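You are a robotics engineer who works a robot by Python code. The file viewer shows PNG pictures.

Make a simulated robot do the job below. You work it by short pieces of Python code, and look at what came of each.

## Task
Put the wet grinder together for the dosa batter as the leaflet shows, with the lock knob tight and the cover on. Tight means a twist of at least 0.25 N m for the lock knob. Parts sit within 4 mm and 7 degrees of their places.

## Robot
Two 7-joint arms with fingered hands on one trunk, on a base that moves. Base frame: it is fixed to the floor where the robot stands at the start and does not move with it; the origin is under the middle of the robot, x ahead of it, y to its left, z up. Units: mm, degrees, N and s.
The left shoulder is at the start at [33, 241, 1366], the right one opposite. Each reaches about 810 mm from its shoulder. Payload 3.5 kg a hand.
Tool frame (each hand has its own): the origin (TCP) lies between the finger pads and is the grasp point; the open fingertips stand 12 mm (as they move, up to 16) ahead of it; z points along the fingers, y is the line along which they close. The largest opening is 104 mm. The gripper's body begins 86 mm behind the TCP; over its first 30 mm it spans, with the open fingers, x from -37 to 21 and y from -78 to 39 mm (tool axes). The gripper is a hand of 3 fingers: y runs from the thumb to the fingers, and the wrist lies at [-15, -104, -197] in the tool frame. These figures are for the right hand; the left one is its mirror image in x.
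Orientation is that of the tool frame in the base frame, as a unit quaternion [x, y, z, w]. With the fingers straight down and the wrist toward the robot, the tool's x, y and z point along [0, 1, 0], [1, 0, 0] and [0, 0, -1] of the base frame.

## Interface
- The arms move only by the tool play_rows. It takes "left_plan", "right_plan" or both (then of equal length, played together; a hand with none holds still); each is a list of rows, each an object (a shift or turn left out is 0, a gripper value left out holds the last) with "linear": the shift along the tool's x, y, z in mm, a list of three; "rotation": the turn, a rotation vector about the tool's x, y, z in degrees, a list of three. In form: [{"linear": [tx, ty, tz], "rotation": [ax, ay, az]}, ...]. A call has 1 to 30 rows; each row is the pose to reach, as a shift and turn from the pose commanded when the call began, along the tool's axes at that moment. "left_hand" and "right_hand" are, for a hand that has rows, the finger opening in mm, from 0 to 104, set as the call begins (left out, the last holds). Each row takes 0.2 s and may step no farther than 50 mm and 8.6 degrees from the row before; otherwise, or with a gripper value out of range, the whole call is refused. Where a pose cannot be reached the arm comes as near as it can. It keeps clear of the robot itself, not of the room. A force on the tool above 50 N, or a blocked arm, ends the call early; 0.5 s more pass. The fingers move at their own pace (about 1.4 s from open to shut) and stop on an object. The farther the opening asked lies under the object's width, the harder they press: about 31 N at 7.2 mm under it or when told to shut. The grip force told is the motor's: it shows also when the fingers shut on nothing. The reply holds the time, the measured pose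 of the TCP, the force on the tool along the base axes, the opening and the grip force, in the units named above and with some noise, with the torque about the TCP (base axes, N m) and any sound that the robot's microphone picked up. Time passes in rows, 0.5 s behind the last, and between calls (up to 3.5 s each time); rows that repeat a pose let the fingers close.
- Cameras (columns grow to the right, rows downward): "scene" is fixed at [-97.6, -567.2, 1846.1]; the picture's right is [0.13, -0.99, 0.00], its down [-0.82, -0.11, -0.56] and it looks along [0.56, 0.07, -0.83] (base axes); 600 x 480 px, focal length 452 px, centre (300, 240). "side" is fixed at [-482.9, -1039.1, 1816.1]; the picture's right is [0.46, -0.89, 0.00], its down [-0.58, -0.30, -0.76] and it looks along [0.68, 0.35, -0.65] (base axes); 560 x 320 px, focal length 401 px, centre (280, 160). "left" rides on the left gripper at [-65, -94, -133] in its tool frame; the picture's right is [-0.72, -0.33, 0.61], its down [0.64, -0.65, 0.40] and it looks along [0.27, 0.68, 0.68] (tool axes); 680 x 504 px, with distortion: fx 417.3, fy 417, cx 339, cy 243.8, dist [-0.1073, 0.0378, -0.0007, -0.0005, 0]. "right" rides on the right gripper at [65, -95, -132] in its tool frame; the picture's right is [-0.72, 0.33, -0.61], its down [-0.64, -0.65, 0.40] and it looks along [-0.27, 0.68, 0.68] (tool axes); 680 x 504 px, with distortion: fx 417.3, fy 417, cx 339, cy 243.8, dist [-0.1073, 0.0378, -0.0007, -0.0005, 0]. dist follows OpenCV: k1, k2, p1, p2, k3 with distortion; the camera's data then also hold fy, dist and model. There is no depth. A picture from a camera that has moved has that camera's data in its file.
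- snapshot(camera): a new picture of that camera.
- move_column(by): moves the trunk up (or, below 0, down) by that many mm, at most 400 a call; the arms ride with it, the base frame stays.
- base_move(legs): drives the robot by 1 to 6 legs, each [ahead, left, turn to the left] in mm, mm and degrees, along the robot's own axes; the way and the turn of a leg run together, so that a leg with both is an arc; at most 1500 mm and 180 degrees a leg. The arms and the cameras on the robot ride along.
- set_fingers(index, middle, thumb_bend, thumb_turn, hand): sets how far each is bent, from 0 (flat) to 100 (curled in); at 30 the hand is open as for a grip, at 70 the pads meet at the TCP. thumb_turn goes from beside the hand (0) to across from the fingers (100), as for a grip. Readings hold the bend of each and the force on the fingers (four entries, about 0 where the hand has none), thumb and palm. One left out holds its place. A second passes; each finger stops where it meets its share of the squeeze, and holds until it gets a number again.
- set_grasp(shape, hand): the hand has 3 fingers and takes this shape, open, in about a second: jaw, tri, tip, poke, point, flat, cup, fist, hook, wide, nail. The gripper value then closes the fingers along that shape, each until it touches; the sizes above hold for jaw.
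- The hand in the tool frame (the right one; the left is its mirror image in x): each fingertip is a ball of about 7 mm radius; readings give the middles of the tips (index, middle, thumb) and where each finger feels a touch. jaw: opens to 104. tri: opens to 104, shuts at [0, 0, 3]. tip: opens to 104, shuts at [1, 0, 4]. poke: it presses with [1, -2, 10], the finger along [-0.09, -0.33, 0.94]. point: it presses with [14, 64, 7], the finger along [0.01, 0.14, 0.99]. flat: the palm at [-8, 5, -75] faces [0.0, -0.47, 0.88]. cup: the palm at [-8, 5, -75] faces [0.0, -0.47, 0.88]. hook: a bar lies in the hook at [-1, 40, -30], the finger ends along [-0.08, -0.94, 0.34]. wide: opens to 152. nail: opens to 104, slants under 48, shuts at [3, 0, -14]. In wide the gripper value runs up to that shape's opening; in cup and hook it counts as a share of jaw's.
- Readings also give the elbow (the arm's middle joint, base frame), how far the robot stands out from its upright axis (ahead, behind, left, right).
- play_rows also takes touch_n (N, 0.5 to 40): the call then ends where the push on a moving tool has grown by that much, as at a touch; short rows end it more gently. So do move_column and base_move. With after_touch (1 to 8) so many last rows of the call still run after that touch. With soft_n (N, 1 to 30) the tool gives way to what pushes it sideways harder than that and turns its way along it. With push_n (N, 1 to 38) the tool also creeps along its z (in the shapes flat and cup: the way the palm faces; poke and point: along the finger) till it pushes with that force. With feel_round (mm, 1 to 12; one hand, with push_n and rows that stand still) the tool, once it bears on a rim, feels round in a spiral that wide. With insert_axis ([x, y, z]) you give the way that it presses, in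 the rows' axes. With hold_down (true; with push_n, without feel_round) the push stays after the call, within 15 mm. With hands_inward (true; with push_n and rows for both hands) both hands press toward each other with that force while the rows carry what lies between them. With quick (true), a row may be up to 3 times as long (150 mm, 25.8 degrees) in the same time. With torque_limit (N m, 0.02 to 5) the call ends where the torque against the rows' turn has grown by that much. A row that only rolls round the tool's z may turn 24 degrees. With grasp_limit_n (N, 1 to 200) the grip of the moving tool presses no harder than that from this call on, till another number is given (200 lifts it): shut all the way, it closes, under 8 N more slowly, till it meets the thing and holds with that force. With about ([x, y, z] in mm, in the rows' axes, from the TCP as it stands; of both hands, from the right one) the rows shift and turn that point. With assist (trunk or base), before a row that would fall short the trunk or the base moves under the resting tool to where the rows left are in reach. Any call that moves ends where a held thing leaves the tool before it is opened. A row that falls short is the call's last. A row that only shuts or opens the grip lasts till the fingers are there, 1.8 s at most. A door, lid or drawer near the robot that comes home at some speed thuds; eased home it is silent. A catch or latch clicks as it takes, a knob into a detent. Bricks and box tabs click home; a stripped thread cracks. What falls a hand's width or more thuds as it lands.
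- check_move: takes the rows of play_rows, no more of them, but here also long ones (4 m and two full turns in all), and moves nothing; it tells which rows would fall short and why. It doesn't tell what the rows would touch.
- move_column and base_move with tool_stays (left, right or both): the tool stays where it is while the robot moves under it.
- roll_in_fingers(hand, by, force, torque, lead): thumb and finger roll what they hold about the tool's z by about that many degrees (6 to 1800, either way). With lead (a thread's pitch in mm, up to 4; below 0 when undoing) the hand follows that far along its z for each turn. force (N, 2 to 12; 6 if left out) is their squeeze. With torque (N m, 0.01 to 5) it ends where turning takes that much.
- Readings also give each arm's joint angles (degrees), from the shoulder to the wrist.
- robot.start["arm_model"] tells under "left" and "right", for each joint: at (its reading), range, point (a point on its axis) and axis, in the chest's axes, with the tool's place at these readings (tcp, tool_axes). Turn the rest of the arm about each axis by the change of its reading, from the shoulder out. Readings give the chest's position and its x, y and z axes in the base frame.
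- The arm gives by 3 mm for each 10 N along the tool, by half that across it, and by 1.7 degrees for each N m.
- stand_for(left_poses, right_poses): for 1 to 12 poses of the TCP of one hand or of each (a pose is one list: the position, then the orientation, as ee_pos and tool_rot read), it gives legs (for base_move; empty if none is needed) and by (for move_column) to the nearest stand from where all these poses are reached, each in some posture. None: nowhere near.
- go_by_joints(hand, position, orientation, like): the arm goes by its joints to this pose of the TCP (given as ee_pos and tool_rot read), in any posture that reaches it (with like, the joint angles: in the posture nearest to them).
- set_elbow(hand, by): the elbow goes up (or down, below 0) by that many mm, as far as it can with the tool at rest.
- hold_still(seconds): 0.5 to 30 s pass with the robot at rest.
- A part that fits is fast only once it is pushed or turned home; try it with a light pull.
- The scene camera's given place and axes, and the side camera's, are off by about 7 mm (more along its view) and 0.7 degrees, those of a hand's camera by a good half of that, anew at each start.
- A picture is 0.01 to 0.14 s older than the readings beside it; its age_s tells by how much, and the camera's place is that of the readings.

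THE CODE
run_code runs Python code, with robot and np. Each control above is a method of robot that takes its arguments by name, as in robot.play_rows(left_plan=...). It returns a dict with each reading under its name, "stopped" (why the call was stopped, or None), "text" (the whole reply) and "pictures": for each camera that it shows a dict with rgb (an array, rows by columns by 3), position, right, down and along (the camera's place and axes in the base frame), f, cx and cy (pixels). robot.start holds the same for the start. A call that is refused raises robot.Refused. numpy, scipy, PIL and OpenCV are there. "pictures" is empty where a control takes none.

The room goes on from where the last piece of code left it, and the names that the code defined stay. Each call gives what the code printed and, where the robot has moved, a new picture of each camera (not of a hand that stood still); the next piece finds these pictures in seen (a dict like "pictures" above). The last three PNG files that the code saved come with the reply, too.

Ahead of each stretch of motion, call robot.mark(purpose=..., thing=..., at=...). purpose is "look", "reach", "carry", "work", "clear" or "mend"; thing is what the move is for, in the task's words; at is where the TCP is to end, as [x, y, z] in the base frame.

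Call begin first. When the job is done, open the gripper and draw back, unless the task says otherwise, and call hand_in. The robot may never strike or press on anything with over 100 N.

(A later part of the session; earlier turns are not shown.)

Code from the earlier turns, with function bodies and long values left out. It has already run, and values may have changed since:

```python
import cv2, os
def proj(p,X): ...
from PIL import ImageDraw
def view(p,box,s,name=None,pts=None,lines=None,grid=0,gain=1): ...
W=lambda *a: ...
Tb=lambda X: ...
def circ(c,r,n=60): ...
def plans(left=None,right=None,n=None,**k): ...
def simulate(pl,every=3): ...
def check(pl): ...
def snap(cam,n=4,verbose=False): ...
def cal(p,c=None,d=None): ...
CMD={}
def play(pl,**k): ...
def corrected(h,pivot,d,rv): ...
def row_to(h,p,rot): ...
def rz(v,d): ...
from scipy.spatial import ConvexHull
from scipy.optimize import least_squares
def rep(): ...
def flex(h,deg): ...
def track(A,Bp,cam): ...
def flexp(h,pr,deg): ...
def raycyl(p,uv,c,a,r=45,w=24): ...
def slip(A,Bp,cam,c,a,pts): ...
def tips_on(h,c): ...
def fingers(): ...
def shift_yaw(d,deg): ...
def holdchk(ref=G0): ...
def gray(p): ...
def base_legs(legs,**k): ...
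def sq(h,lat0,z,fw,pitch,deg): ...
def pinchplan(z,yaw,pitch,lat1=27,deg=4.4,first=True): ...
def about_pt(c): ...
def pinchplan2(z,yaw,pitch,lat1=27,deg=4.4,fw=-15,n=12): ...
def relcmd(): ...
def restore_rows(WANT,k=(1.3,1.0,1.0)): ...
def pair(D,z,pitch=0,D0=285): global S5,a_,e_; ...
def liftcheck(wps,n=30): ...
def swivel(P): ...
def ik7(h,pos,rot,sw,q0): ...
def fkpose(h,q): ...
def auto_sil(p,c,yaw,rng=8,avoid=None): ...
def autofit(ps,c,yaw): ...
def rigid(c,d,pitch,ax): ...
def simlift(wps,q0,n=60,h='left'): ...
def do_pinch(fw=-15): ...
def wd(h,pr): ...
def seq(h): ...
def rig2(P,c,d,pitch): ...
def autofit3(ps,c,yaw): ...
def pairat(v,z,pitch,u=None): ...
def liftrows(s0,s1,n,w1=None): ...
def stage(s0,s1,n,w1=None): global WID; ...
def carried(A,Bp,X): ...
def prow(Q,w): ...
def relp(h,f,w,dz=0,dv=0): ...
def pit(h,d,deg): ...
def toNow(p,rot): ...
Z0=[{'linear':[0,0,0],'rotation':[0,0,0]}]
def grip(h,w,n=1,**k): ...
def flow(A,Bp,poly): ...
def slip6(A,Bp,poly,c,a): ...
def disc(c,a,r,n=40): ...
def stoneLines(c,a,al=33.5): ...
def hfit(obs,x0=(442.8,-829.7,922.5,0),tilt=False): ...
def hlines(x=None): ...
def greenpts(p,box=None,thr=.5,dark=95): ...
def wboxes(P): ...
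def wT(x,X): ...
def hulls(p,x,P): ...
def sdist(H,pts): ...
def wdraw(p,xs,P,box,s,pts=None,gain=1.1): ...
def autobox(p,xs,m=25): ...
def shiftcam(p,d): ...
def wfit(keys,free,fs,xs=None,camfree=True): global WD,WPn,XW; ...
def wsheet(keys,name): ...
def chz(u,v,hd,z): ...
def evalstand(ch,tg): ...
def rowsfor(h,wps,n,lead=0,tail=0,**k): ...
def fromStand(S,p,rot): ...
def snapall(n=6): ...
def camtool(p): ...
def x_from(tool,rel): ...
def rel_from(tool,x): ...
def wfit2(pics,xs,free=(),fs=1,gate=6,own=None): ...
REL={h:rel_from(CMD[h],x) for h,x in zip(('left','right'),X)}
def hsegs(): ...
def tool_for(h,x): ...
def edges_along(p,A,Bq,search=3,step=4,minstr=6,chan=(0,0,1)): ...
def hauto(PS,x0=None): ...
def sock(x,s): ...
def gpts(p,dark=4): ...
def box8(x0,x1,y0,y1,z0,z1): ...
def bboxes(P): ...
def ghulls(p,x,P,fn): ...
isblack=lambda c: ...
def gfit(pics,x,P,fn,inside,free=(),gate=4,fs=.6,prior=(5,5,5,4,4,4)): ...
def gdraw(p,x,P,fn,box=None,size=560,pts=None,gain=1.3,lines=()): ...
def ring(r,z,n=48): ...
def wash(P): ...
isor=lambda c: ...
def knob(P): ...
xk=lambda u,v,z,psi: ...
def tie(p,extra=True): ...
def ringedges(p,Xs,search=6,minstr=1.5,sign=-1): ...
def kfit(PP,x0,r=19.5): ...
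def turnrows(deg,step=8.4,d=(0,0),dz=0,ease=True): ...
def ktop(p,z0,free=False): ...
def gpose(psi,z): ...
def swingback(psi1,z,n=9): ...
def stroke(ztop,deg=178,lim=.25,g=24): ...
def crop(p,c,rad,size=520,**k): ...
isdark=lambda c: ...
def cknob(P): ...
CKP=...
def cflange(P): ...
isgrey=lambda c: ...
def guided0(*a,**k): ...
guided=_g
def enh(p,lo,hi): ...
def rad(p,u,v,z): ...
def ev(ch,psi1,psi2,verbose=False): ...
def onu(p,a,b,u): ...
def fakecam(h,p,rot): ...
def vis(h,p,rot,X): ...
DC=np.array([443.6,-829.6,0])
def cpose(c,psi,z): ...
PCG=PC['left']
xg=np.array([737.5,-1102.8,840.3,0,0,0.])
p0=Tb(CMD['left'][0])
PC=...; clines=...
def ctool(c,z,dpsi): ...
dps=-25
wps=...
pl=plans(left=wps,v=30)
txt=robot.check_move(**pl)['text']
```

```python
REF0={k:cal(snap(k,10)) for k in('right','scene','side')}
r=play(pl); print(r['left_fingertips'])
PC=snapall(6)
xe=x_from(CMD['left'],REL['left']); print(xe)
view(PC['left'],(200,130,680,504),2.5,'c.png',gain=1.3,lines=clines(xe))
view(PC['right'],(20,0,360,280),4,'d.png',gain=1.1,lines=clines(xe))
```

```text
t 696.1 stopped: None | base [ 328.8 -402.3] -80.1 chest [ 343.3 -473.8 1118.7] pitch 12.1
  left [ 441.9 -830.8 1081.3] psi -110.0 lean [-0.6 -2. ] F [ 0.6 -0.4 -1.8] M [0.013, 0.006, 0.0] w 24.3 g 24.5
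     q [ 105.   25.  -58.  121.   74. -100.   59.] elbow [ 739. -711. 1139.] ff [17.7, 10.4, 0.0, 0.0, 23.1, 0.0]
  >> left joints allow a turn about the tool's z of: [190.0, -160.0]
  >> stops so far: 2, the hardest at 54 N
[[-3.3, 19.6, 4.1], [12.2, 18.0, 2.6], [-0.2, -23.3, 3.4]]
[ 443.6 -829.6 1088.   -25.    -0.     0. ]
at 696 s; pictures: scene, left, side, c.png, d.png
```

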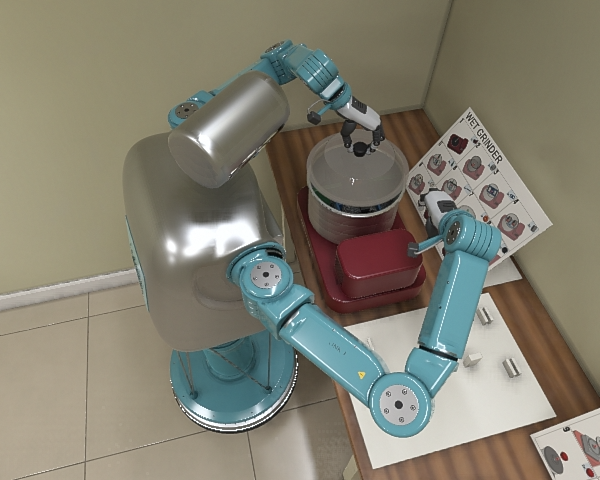

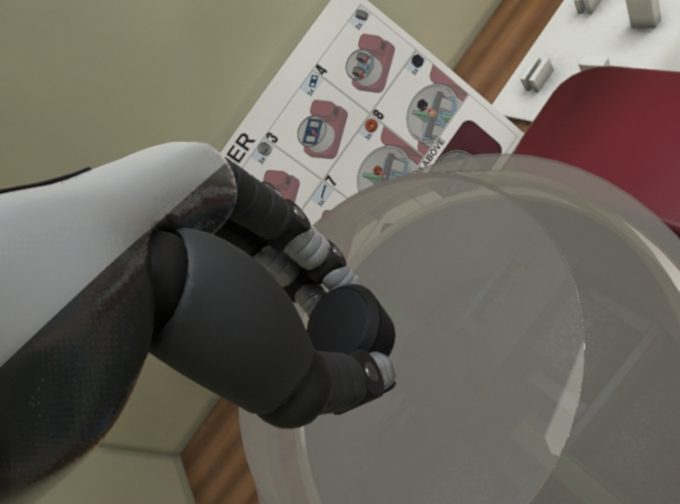

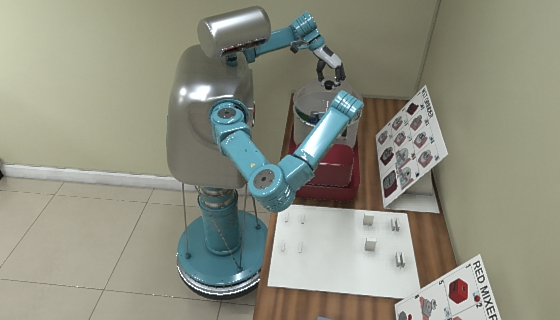

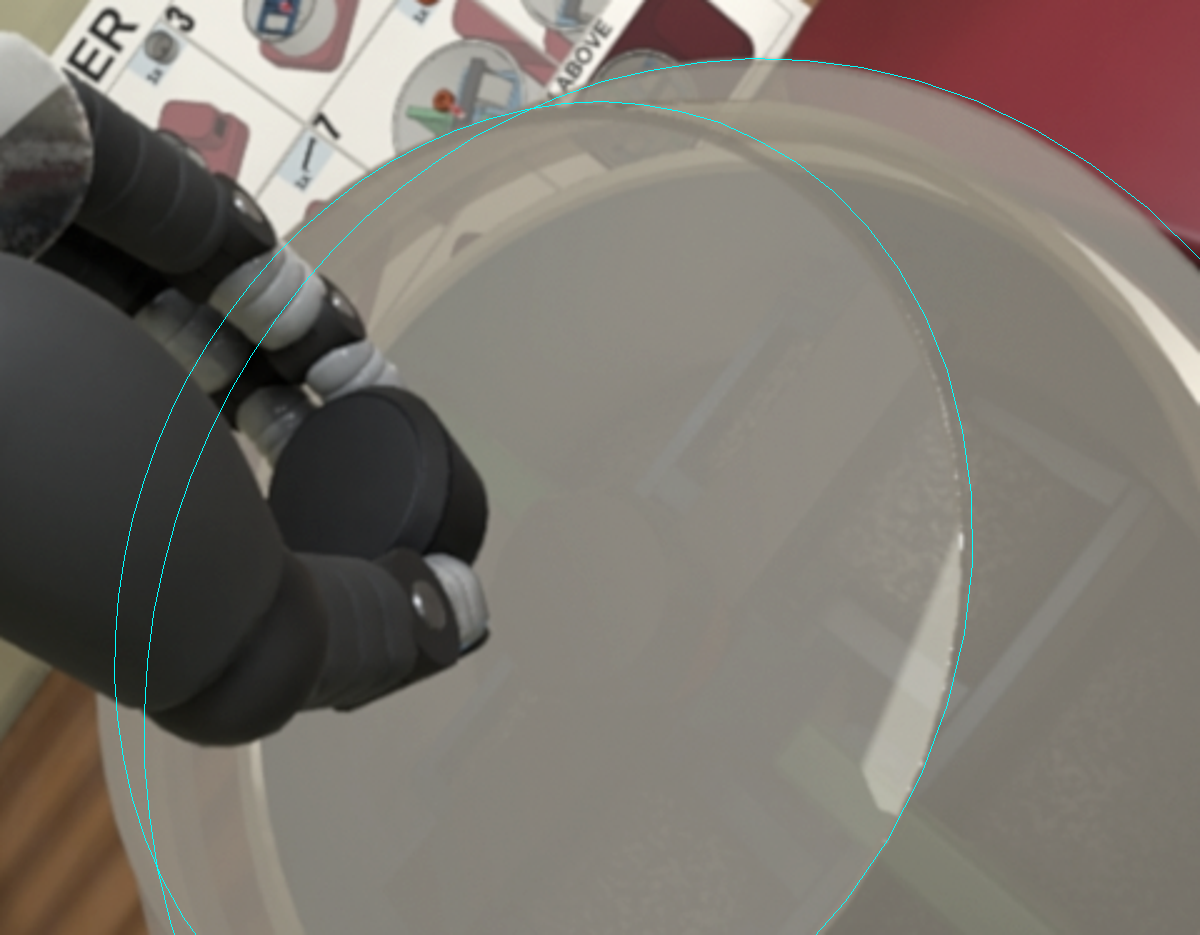

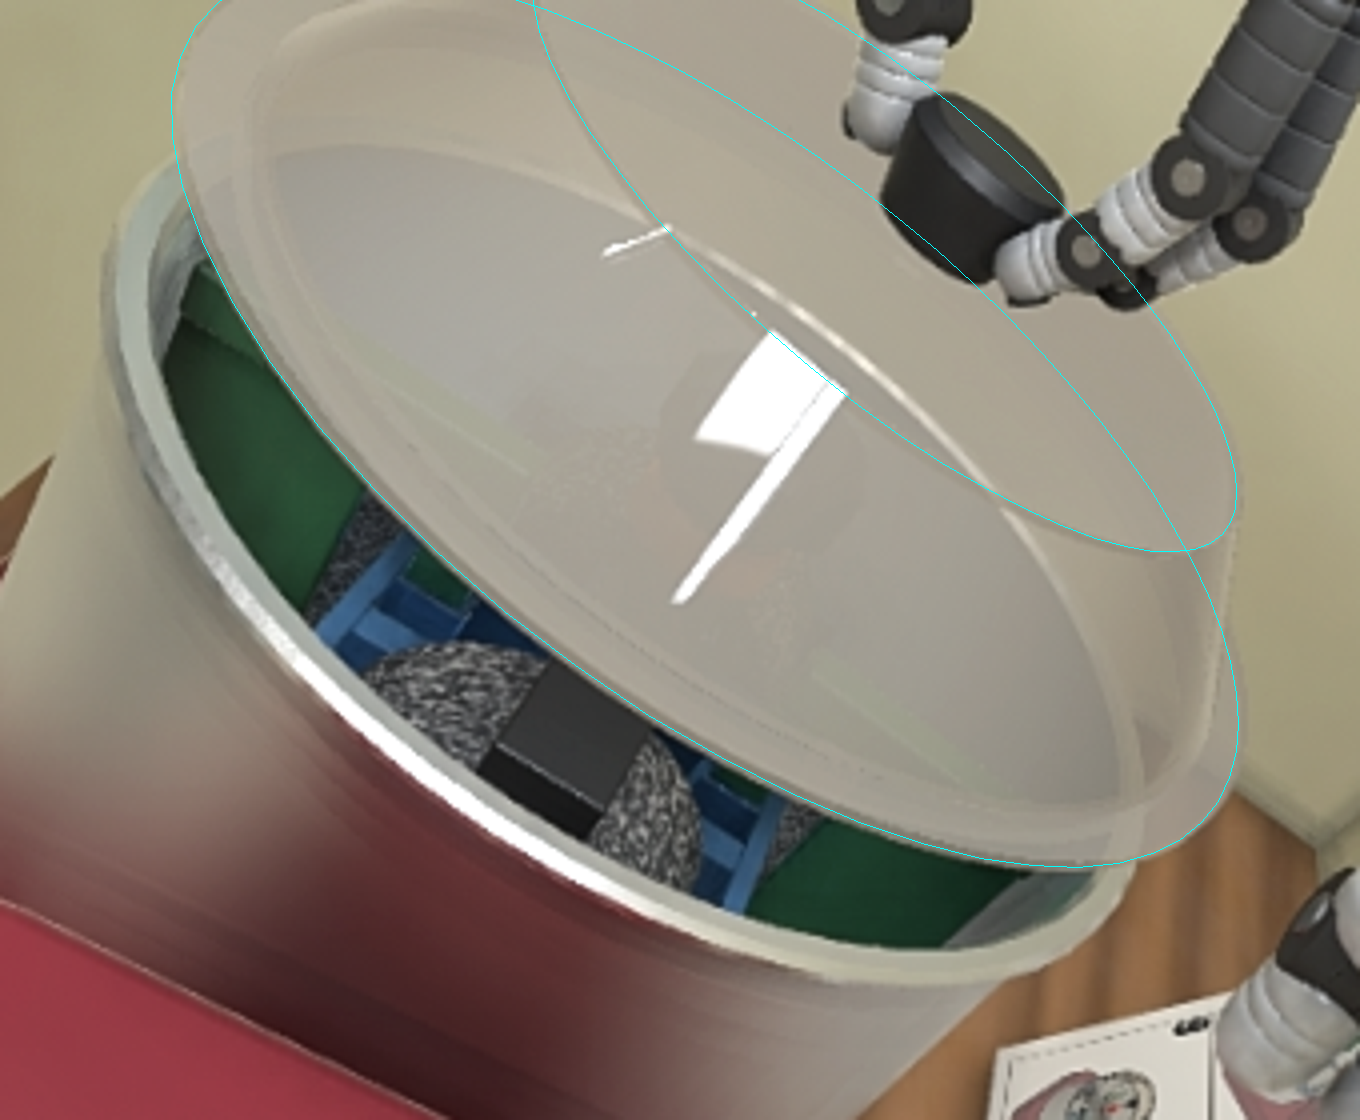

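```python
def cedges(p,Xs,search=4,minstr=4,keep=None):
    """strongest colour edge along the normal of a projected closed curve"""
    uv=proj(p,Xs); t=np.roll(uv,-1,0)-np.roll(uv,1,0); t/=np.linalg.norm(t,axis=1)[:,None]; n=np.c_[t[:,1],-t[:,0]]
    g=cv2.GaussianBlur(p['rgb'].astype(np.float32),(0,0),.6); s=np.arange(-search,search+.01,.25); out=[]; H_,W_=g.shape[:2]
    d3=Xs-p['position']; zc=d3@p['along']; okk=(zc>30)&(np.hypot(d3@p['right'],d3@p['down'])<1.2*zc)
    for i,(a,b,c) in enumerate(zip(uv,n,t)):
        if not okk[i] or not(search+3<a[0]<W_-search-3 and search+3<a[1]<H_-search-3): continue
        if keep is not None and not keep(a,i): continue
        Q=(a+s[:,None,None]*b+np.array([-1.5,0,1.5])[None,:,None]*c).astype(np.float32); v=cv2.remap(g,Q[...,0],Q[...,1],cv2.INTER_CUBIC).mean(1)
        d=np.linalg.norm(np.gradient(v,axis=0),axis=1)*4; k=np.argmax(d)
        if d[k]>minstr and 1<k<len(s)-2: out.append((i,a+b*s[k],b))
    return out
def ringd(uv,pts):
    A=uv; Bv=np.roll(uv,-1,0)-uv; tt=np.clip(((pts[:,None]-A)*Bv).sum(2)/(Bv*Bv).sum(1),0,1); D=pts[:,None]-(A+tt[...,None]*Bv); j=np.argmin((D*D).sum(2),1)
    Dj=D[np.arange(len(pts)),j]; nj=np.c_[Bv[j,1],-Bv[j,0]]; nj/=np.linalg.norm(nj,axis=1)[:,None]; return (Dj*nj).sum(1)
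def dots(p,E,box,s,gain=1.2,lines=None):
    im=view(p,box,s,gain=gain,lines=lines); d=ImageDraw.Draw(im)
    for e in E:
        a,b=((e[1][0]-box[0]+.5)*s,(e[1][1]-box[1]+.5)*s); d.ellipse([a-1.5,b-1.5,a+1.5,b+1.5],fill=(255,0,0))
    return im
p=REF0['right']
E1=cedges(p,W(ring(119,980,120)+DC),3,8); E2=cedges(p,W(ring(128,978.5,120)+DC),3,6)
dots(p,E1+E2,(30,20,320,260),5,lines=[circ((443.6,-829.6,980),119),circ((443.6,-829.6,978.5),128)]).save('c.png')
```

```text
at 696 s; pictures: c.png
```

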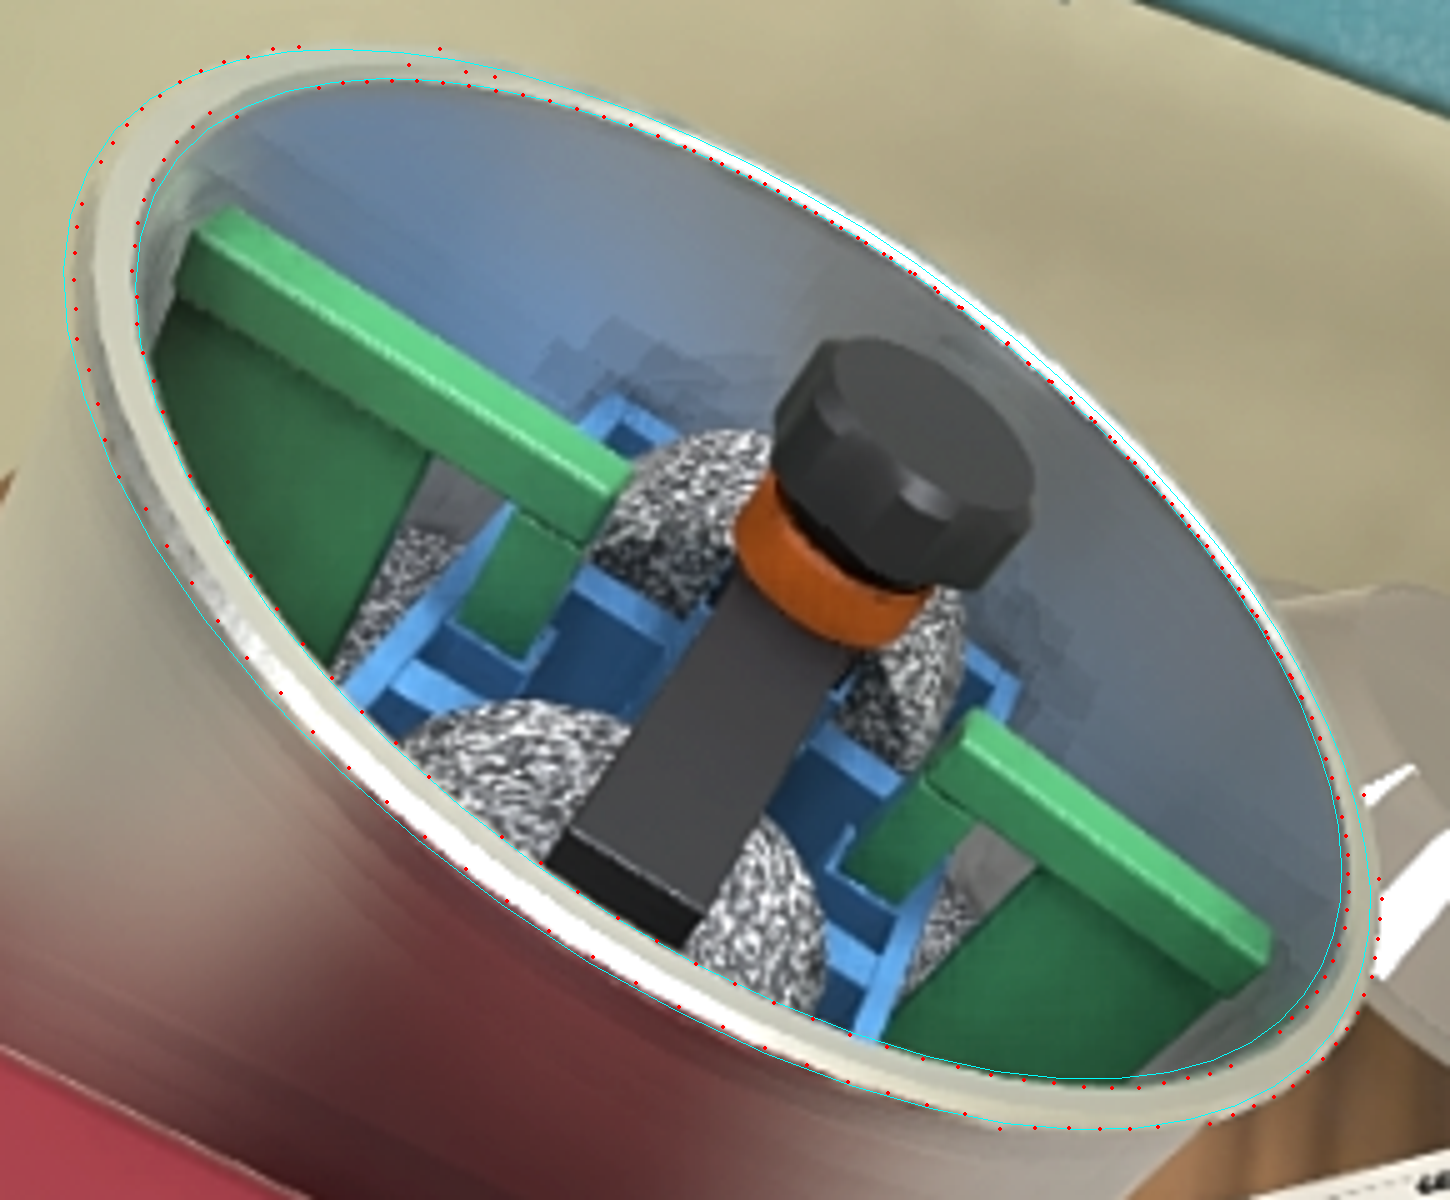

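```python
def handmask(p):
    I=p['rgb'].astype(int); m=np.zeros(I.shape[:2],np.uint8)
    if p['cam']=='left': cv2.fillPoly(m,[np.array([(0,130),(230,135),(320,205),(370,280),(405,330),(402,400),(310,435),(235,425),(140,400),(0,504)])],1)
    return m
def cover_fit(PC,x0,dz=None,show_=True,gates=(5,3,2)):
    cams={k:PC[k] for k in('left','right')}; M={k:handmask(cams[k]) for k in cams}
    x=np.array(x0,float); dr=np.array([443.6,-829.6,980.]); D={k:np.zeros(6) for k in cams}
    def curves(x,dr):
        return {'fl':wT(x,ring(127.8,-69.2,160)),'top':wT(x,ring(85.7,-22.4,120)),'rim':W(ring(119.4,-.2,160)+dr)}
    for gate in gates:
        obs={}; kn={}
        for k in cams:
            q=shiftcam(cams[k],D[k]); C=curves(x,dr); free=lambda a,i: M[k][int(a[1]),int(a[0])]==0
            cen=Tb(q['position'])[:2]-x[:2]; cen/=np.linalg.norm(cen)
            def facing(Xs): d=Tb(Xs)[:,:2]-x[:2]; return (d/np.linalg.norm(d,axis=1)[:,None])@cen
            Ht=ConvexHull(proj(q,C['top'])); Hf=ConvexHull(proj(q,C['fl'])); ins=lambda H,a: (H.equations[:,:2]@a+H.equations[:,2]).max()
            ff=facing(C['fl']); ft=facing(C['top']); fr=facing(C['rim'])
            obs[k]={'fl':cedges(q,C['fl'],gate,3,lambda a,i: free(a,i) and ins(Ht,a)>8 and ff[i]>-.6),
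                    'top':cedges(q,C['top'],gate,3,lambda a,i: free(a,i) and ins(Hf,a)>3)}
            if k=='right':
                q0=dict(q); q0['rgb']=REF0['right']['rgb']; obs[k]['rim']=cedges(q0,C['rim'],gate,10)
            else: obs[k]['rim']=cedges(q,C['rim'],gate,1.2,lambda a,i: free(a,i) and fr[i]<.3)
            kn[k]=guided(q,ghulls(q,x,CKP,cknob),gate,lambda c: c.max()<(50 if k=='left' else 80),contrast=40)
        def res(z):
            X=np.r_[z[:3],x[3],z[3:5]]; C=curves(X,z[5:8]); out=[]
            for j,k in enumerate(cams):
                d=z[8+6*j:14+6*j]; q=shiftcam(cams[k],d)
                for nm,E in obs[k].items():
                    if E: r_=ringd(proj(q,C[nm]),np.array([e[1] for e in E])); out.append(np.sign(r_)*.6*np.sqrt(np.log1p((r_/.6)**2)))
                if len(kn[k]): r_=sdist(ghulls(q,X,CKP,cknob),kn[k]); out.append(np.sign(r_)*.6*np.sqrt(np.log1p((r_/.6)**2)))
                out.append(d/[1,1,1,.2,.2,.2])
            return np.concatenate(out+[(z[5:8]-[443.6,-829.6,980])/.5])
        s=least_squares(res,np.r_[x[:3],x[4:],dr,D['left'],D['right']],x_scale='jac',max_nfev=25); z=s.x
        x=np.r_[z[:3],x[3],z[3:5]]; dr=z[5:8]; D={'left':z[8:14],'right':z[14:20]}
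    lip=Tb(wT(x,np.array([[0,0,-72.]])))[0]; up=Tb(wT(x,np.array([[0,0,100.]])))[0]-x[:3]
    print('knob top',x[:3].round(2).tolist(),'rim',dr.round(2).tolist(),'lip centre - rim',(lip-dr).round(2).tolist(),'axis lean deg (u,v)',np.degrees(up[:2]/100).round(2).tolist(),'cost',round(s.cost,1))
    print({k:({n:len(E) for n,E in obs[k].items()},len(kn[k]),D[k].round(2).tolist()) for k in cams})
    if show_:
        for k,box,sc,nm in(('left',(200,130,680,504),2.5,'c.png'),('right',(20,0,360,280),4,'d.png')):
            q=shiftcam(cams[k],D[k]); dots(q,sum(obs[k].values(),[])+[(0,a) for a in kn[k]],box,sc,lines=[np.r_[c,c[:1]] for c in curves(x,dr).values()]).save(nm)
    return x,dr,lip,up
xc,dr,lip,up=cover_fit(PC,xe+[-1,0,0,0,0,0])
```

```text
knob top [443.62, -828.91, 1089.42] rim [444.09, -829.67, 980.56] lip centre - rim [0.65, 0.69, 36.87] axis lean deg (u,v) [-0.88, 0.05] cost 42.1
{'left': ({'fl': 25, 'top': 15, 'rim': 44}, 48, [-2.59, -1.38, -2.15, 0.28, -0.48, -0.23]), 'right': ({'fl': 80, 'top': 39, 'rim': 150}, 40, [0.69, 0.91, -0.08, -0.07, -0.02, 0.16])}
at 696 s; pictures: c.png, d.png
```

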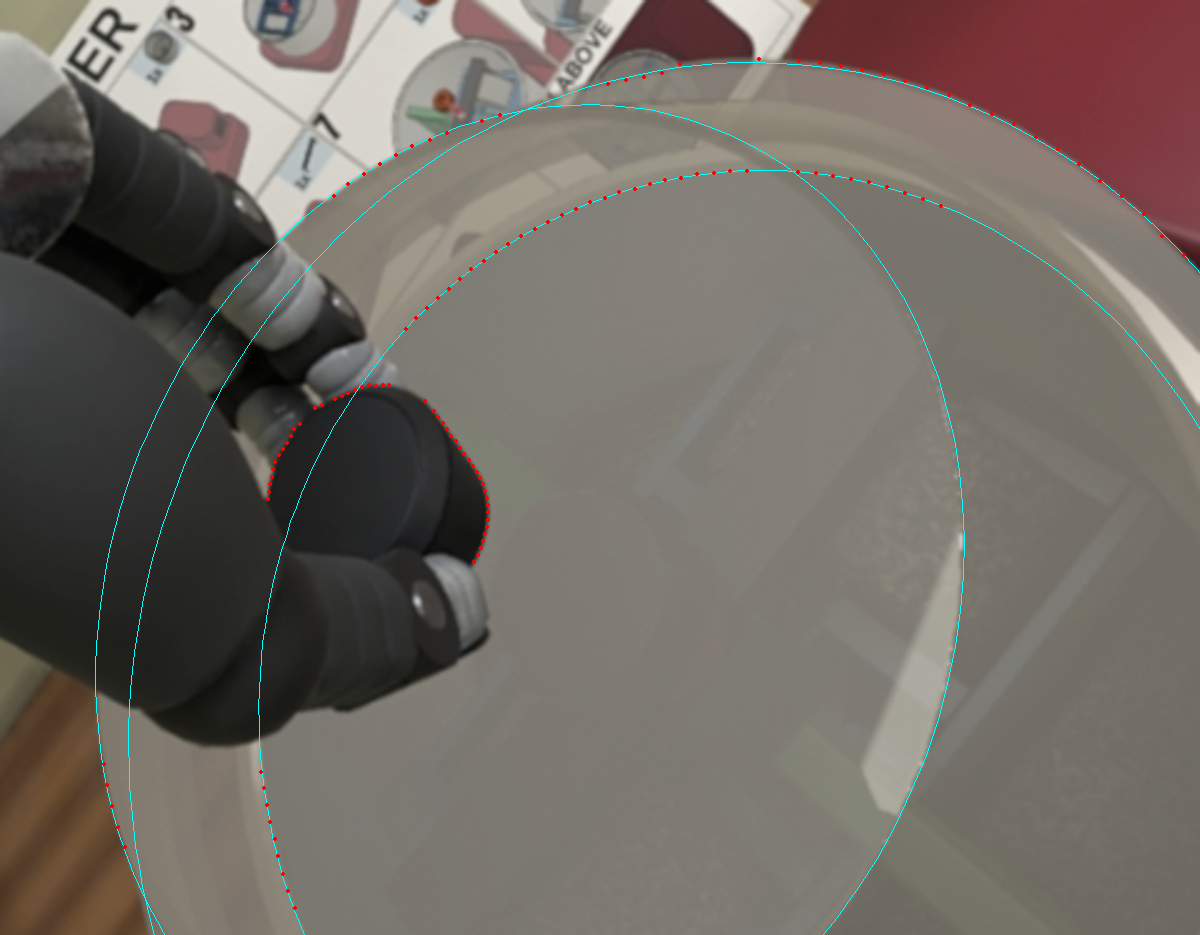

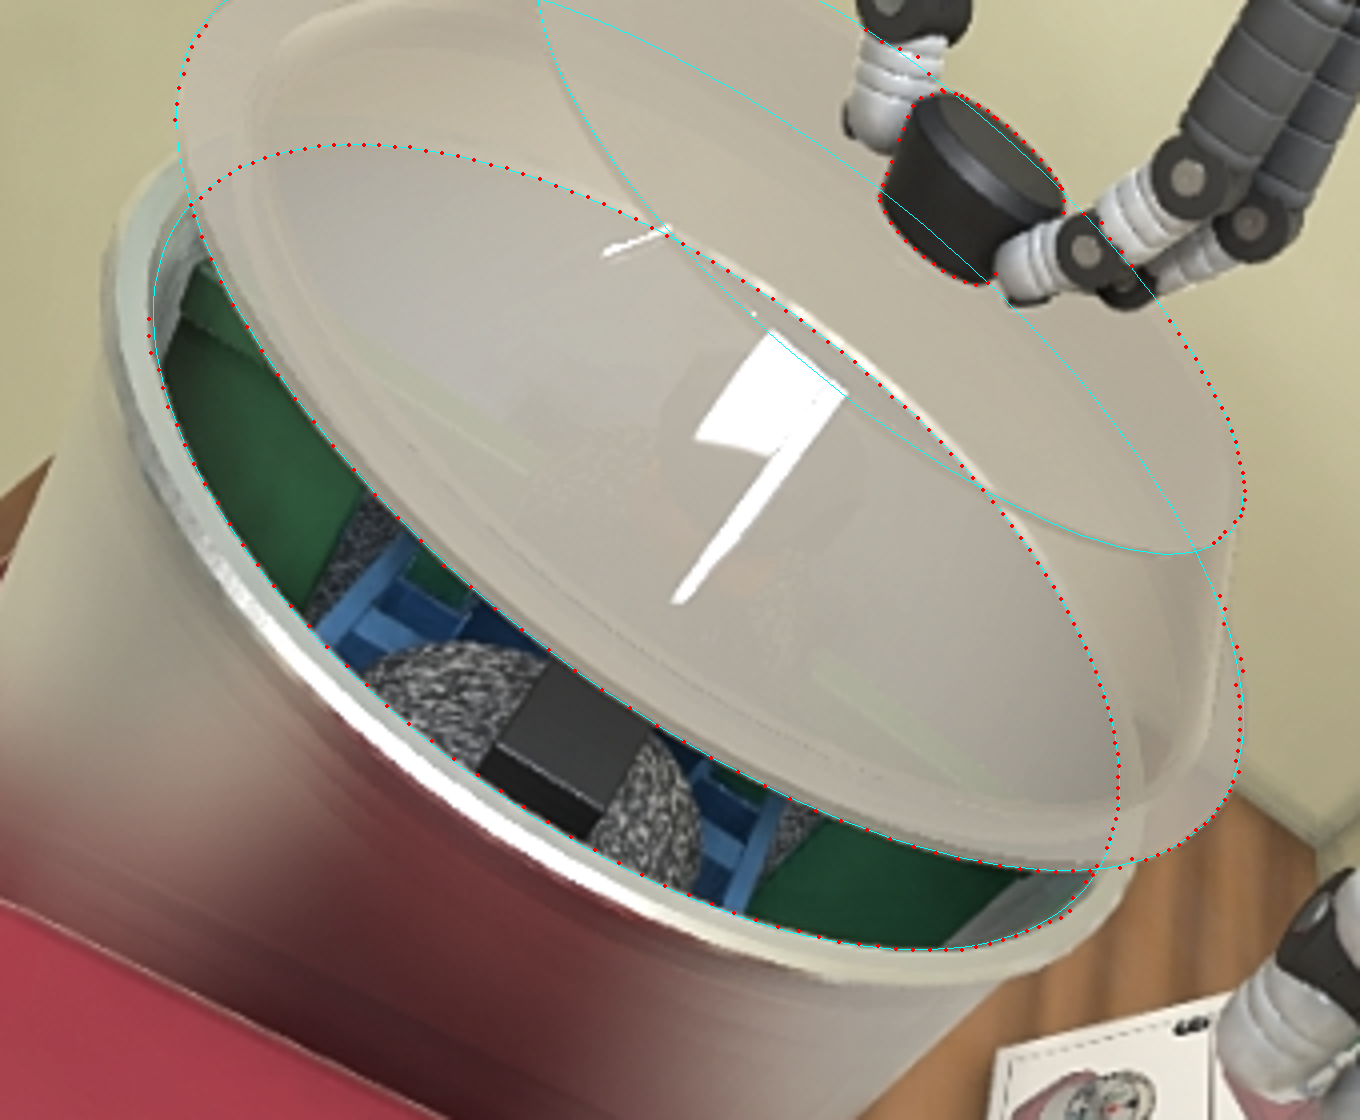

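```python
def left_only(p,x0):
    M=handmask(p); x=np.array(x0,float)
    for gate in(6,3,2):
        C={'fl':wT(x,ring(127.8,-68.6,200)),'top':wT(x,ring(85.7,-22.4,200))}; free=lambda a,i: M[int(a[1]),int(a[0])]==0
        Ht=ConvexHull(proj(p,C['top'])); uvf=proj(p,C['fl']); ins=lambda H,a: (H.equations[:,:2]@a+H.equations[:,2]).max()
        obs={'fl':cedges(p,C['fl'],gate,3,lambda a,i: free(a,i) and a[0]>440 and a[1]<260),
             'top':cedges(p,C['top'],gate,1.5,lambda a,i: free(a,i) and (a[0]<400 and a[1]<240 or a[0]<270 and a[1]<480))}
        kn=guided(p,ghulls(p,x,CKP,cknob),gate,lambda c: c.max()<50,contrast=40); kn=kn[(kn[:,0]>370)]
        def res(z):
            X=np.r_[z[:3],x[3],z[3:5]]; C={'fl':wT(X,ring(127.8,-68.6,200)),'top':wT(X,ring(85.7,-22.4,200))}
            return np.concatenate([ringd(proj(p,C[nm]),np.array([e[1] for e in E])) for nm,E in obs.items()]+[sdist(ghulls(p,X,CKP,cknob),kn),(z[:3]-x0[:3])/2])
        s=least_squares(res,np.r_[x[:3],x[4:]],loss='cauchy',f_scale=.6); x=np.r_[s.x[:3],x[3],s.x[3:5]]
    rel=rel_from(camtool(p),x); print('in hand: knob top',rel[0].round(2).tolist(),'axis',np.degrees(rel[1].apply([0,0,-1])[:2]).round(2).tolist(),'lip',(rel[0]+rel[1].apply([0,0,-72])).round(2).tolist(),{k:len(E) for k,E in obs.items()},len(kn),np.median(abs(s.fun)).round(2))
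    return x,rel
xa,rela=left_only(PCG,xg); print(xa.round(2).tolist())
xb,relb=left_only(PC['left'],xc); print(xb.round(2).tolist())
rel_new=(REL['left'][0]+relb[0]-rela[0],relb[1]*rela[1].inv()*REL['left'][1])
xn=x_from(CMD['left'],rel_new); print('differential',xn.round(2).tolist(),'lip',(Tb(wT(xn,np.array([[0,0,-72.]])))[0]).round(2).tolist(),'lean',np.degrees((Tb(wT(xn,np.array([[0,0,100.]])))[0]-xn[:3])[:2]/100).round(2).tolist())
```

```text
in hand: knob top [1.73, -2.2, -7.82] axis [-0.23, -1.72] lip [1.44, -4.36, 64.15] {'fl': 36, 'top': 30} 27 0.22
[738.19, -1103.31, 839.56, 0.0, -0.37, 0.08]
in hand: knob top [2.46, -2.03, -8.98] axis [0.13, -1.75] lip [2.63, -4.23, 62.99] {'fl': 30, 'top': 28} 25 0.22
[446.21, -828.5, 1091.3, -25.0, -0.3, -0.19]
differential [444.25, -829.97, 1089.16, -24.79, 0.06, -0.35] lip [444.69, -830.09, 1017.16] lean [-0.35, 0.09]
at 696 s; pictures: none, as the robot has not moved
```

```python
p1,r1=corrected('left',lip,(-.7,-.1,0),(0,.5,0))
zs=[-4,-10,-16,-22,-27,-31,-34,-36.5,-38.5,-40.5,-42.5]
p0=Tb(CMD['left'][0])
rows=[]
for i,dz in enumerate(zs):
    g=min(1,(i+1)/3); pp,rr=corrected('left',lip,(-.7*g,-.1*g,dz),(0,.5*g,0)); rows.append(row_to('left',pp,rr))
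pl={'left_plan':rows}
txt=robot.check_move(**pl)['text']; print(txt)
if txt.startswith('every row'):
    z_start=p0[2]
    r=play(pl,touch_n=4); print(r['left_fingertips'],'went down',round(z_start-Tb(r['left_ee_pos'])[2],1))
    PC=snapall(6)
    xc2,dr2,lip2,up2=cover_fit(PC,[444,-829.6,1050.5,-25,0,0],gates=(3,2))
```

```text
every row is in reach
left fingertips at the last pose, as now bent (base frame): [[712.0, -629.0, 1034.0], [728.0, -628.0, 1035.0], [715.0, -587.0, 1034.0]]
t 698.7 stopped: stopped in row 10 (left hand): the force on the tool changed by as much as was asked; the commanded pose now lies on the row's line, as far along as the tool got | base [ 328.8 -402.3] -80.1 chest [ 343.2 -473.7 1118.7] pitch 12.1
  left [ 441.6 -830.3 1046.8] psi -110.2 lean [-1.1 -1.9] F [ 0.5  0.4 -2.7] M [-0.034, 0.024, -0.04] w 24.4 g 24.1
     q [100.  27. -60. 125.  69. -97.  60.] elbow [ 745. -705. 1116.] ff [15.6, 9.0, 0.1, 0.0, 23.4, 0.0]
  >> left joints allow a turn about the tool's z of: [210.0, -150.0]
  >> stops so far: 2, the hardest at 54 N
  >> stopped in row 10 (left hand): the force on the tool changed by as much as was asked; the commanded pose now lies on the row's line, as far along as the tool got
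cmd left [ 440.8 -830.4 1044.7] -109.95 [-1.17, -1.93]
[[-6.9, 17.9, 3.5], [11.3, 18.4, 4.1], [1.0, -23.2, 2.0]] went down 33.4
knob top [443.12, -829.13, 1053.35] rim [443.69, -829.81, 980.5] lip centre - rim [-0.0, 0.25, 0.85] axis lean deg (u,v) [-0.45, 0.34] cost 36.6
{'left': ({'fl': 5, 'top': 14, 'rim': 40}, 50, [-1.13, 0.11, -0.75, 0.02, -0.19, -0.06]), 'right': ({'fl': 75, 'top': 54, 'rim': 151}, 39, [0.48, 0.54, -1.26, 0.02, -0.14, 0.09])}
at 699 s; pictures: scene, left, side, c.png, d.png
```

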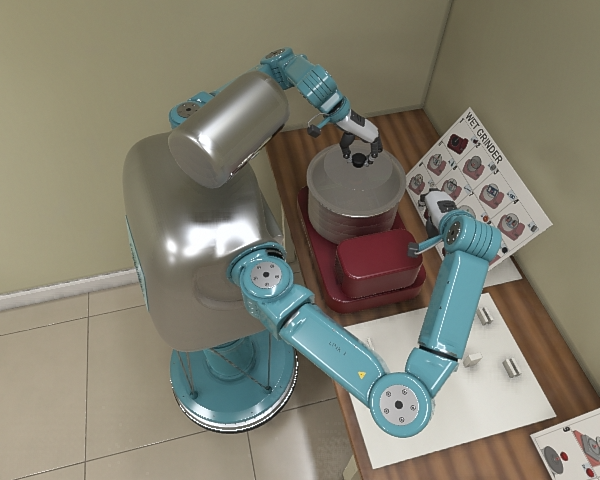

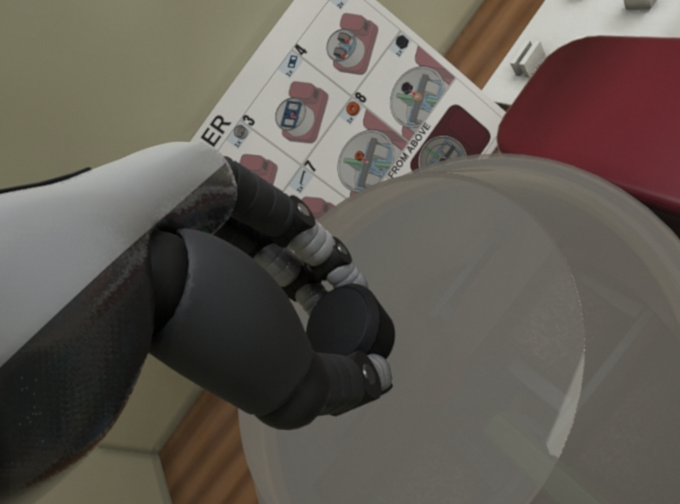

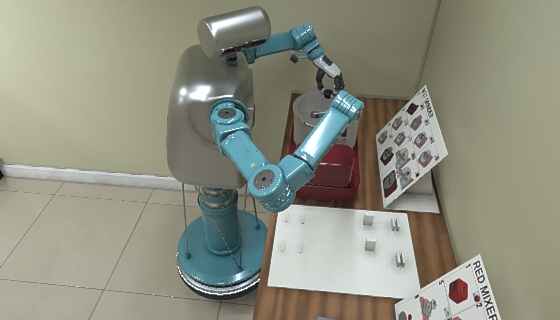

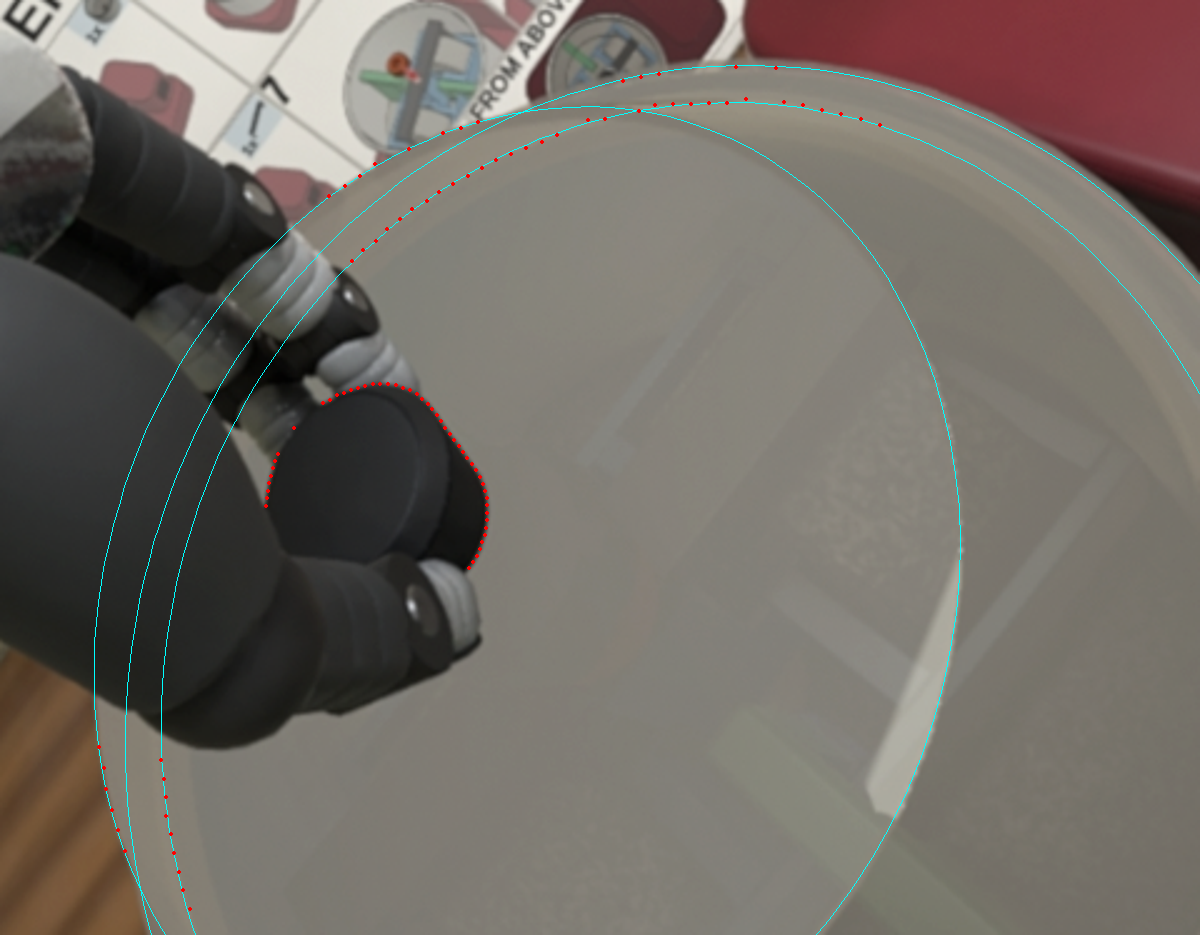

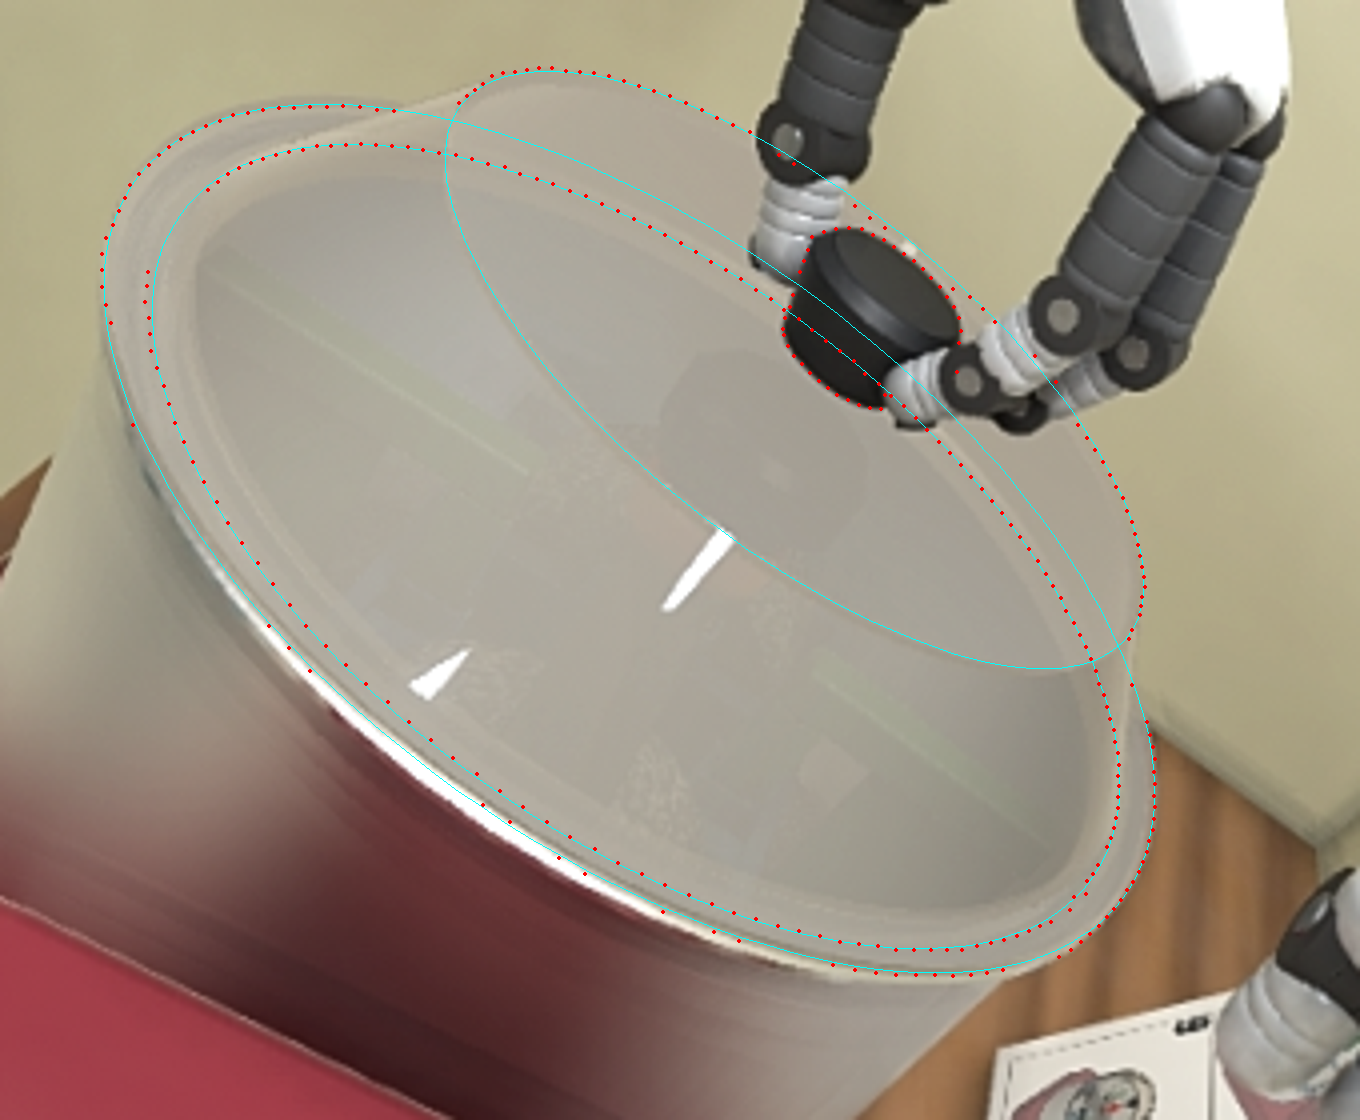

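```python
robot.mark(purpose='work',thing='cover',at=W(440.8,-830.4,1041.5).tolist())
r=play({'left_plan':Z0*5},push_n=10); print(r['left_fingertips'])
PC=snapall(6)
xc2,dr2,lip2,up2=cover_fit(PC,[443.5,-829.6,1050.8,-25,0,0],gates=(3,2))
view(PC['right'],(30,80,300,270),5,'c.png',gain=1.1)
```

```text
t 699.9 stopped: None | base [ 328.8 -402.3] -80.1 chest [ 343.1 -473.2 1118.8] pitch 12.0
  left [ 441.3 -830.6 1044.4] psi -110.1 lean [-1.2 -2.1] F [1.  0.4 8.6] M [-0.003, -0.063, -0.04] w 24.9 g 23.7
     q [100.  27. -60. 125.  68. -97.  60.] elbow [ 747. -707. 1117.] ff [15.4, 8.9, 0.1, 0.0, 23.0, 0.0]
  >> left joints allow a turn about the tool's z of: [210.0, -150.0]
  >> stops so far: 2, the hardest at 54 N
cmd left [ 440.8 -830.4 1040. ] -109.97 [-1.17, -1.89]
[[-6.9, 17.9, 3.5], [11.6, 17.7, 3.1], [1.0, -23.2, 2.0]]
knob top [440.54, -829.3, 1053.25] rim [443.67, -829.69, 980.3] lip centre - rim [-1.62, -0.14, 0.97] axis lean deg (u,v) [-1.2, 0.43] cost 48.4
{'left': ({'fl': 16, 'top': 11, 'rim': 40}, 20, [-0.7, -0.13, -0.42, 0.03, -0.01, -0.05]), 'right': ({'fl': 104, 'top': 59, 'rim': 150}, 39, [0.32, 0.38, -0.77, -0.01, -0.07, 0.08])}
at 700 s; pictures: scene, side, d.png, c.png
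```

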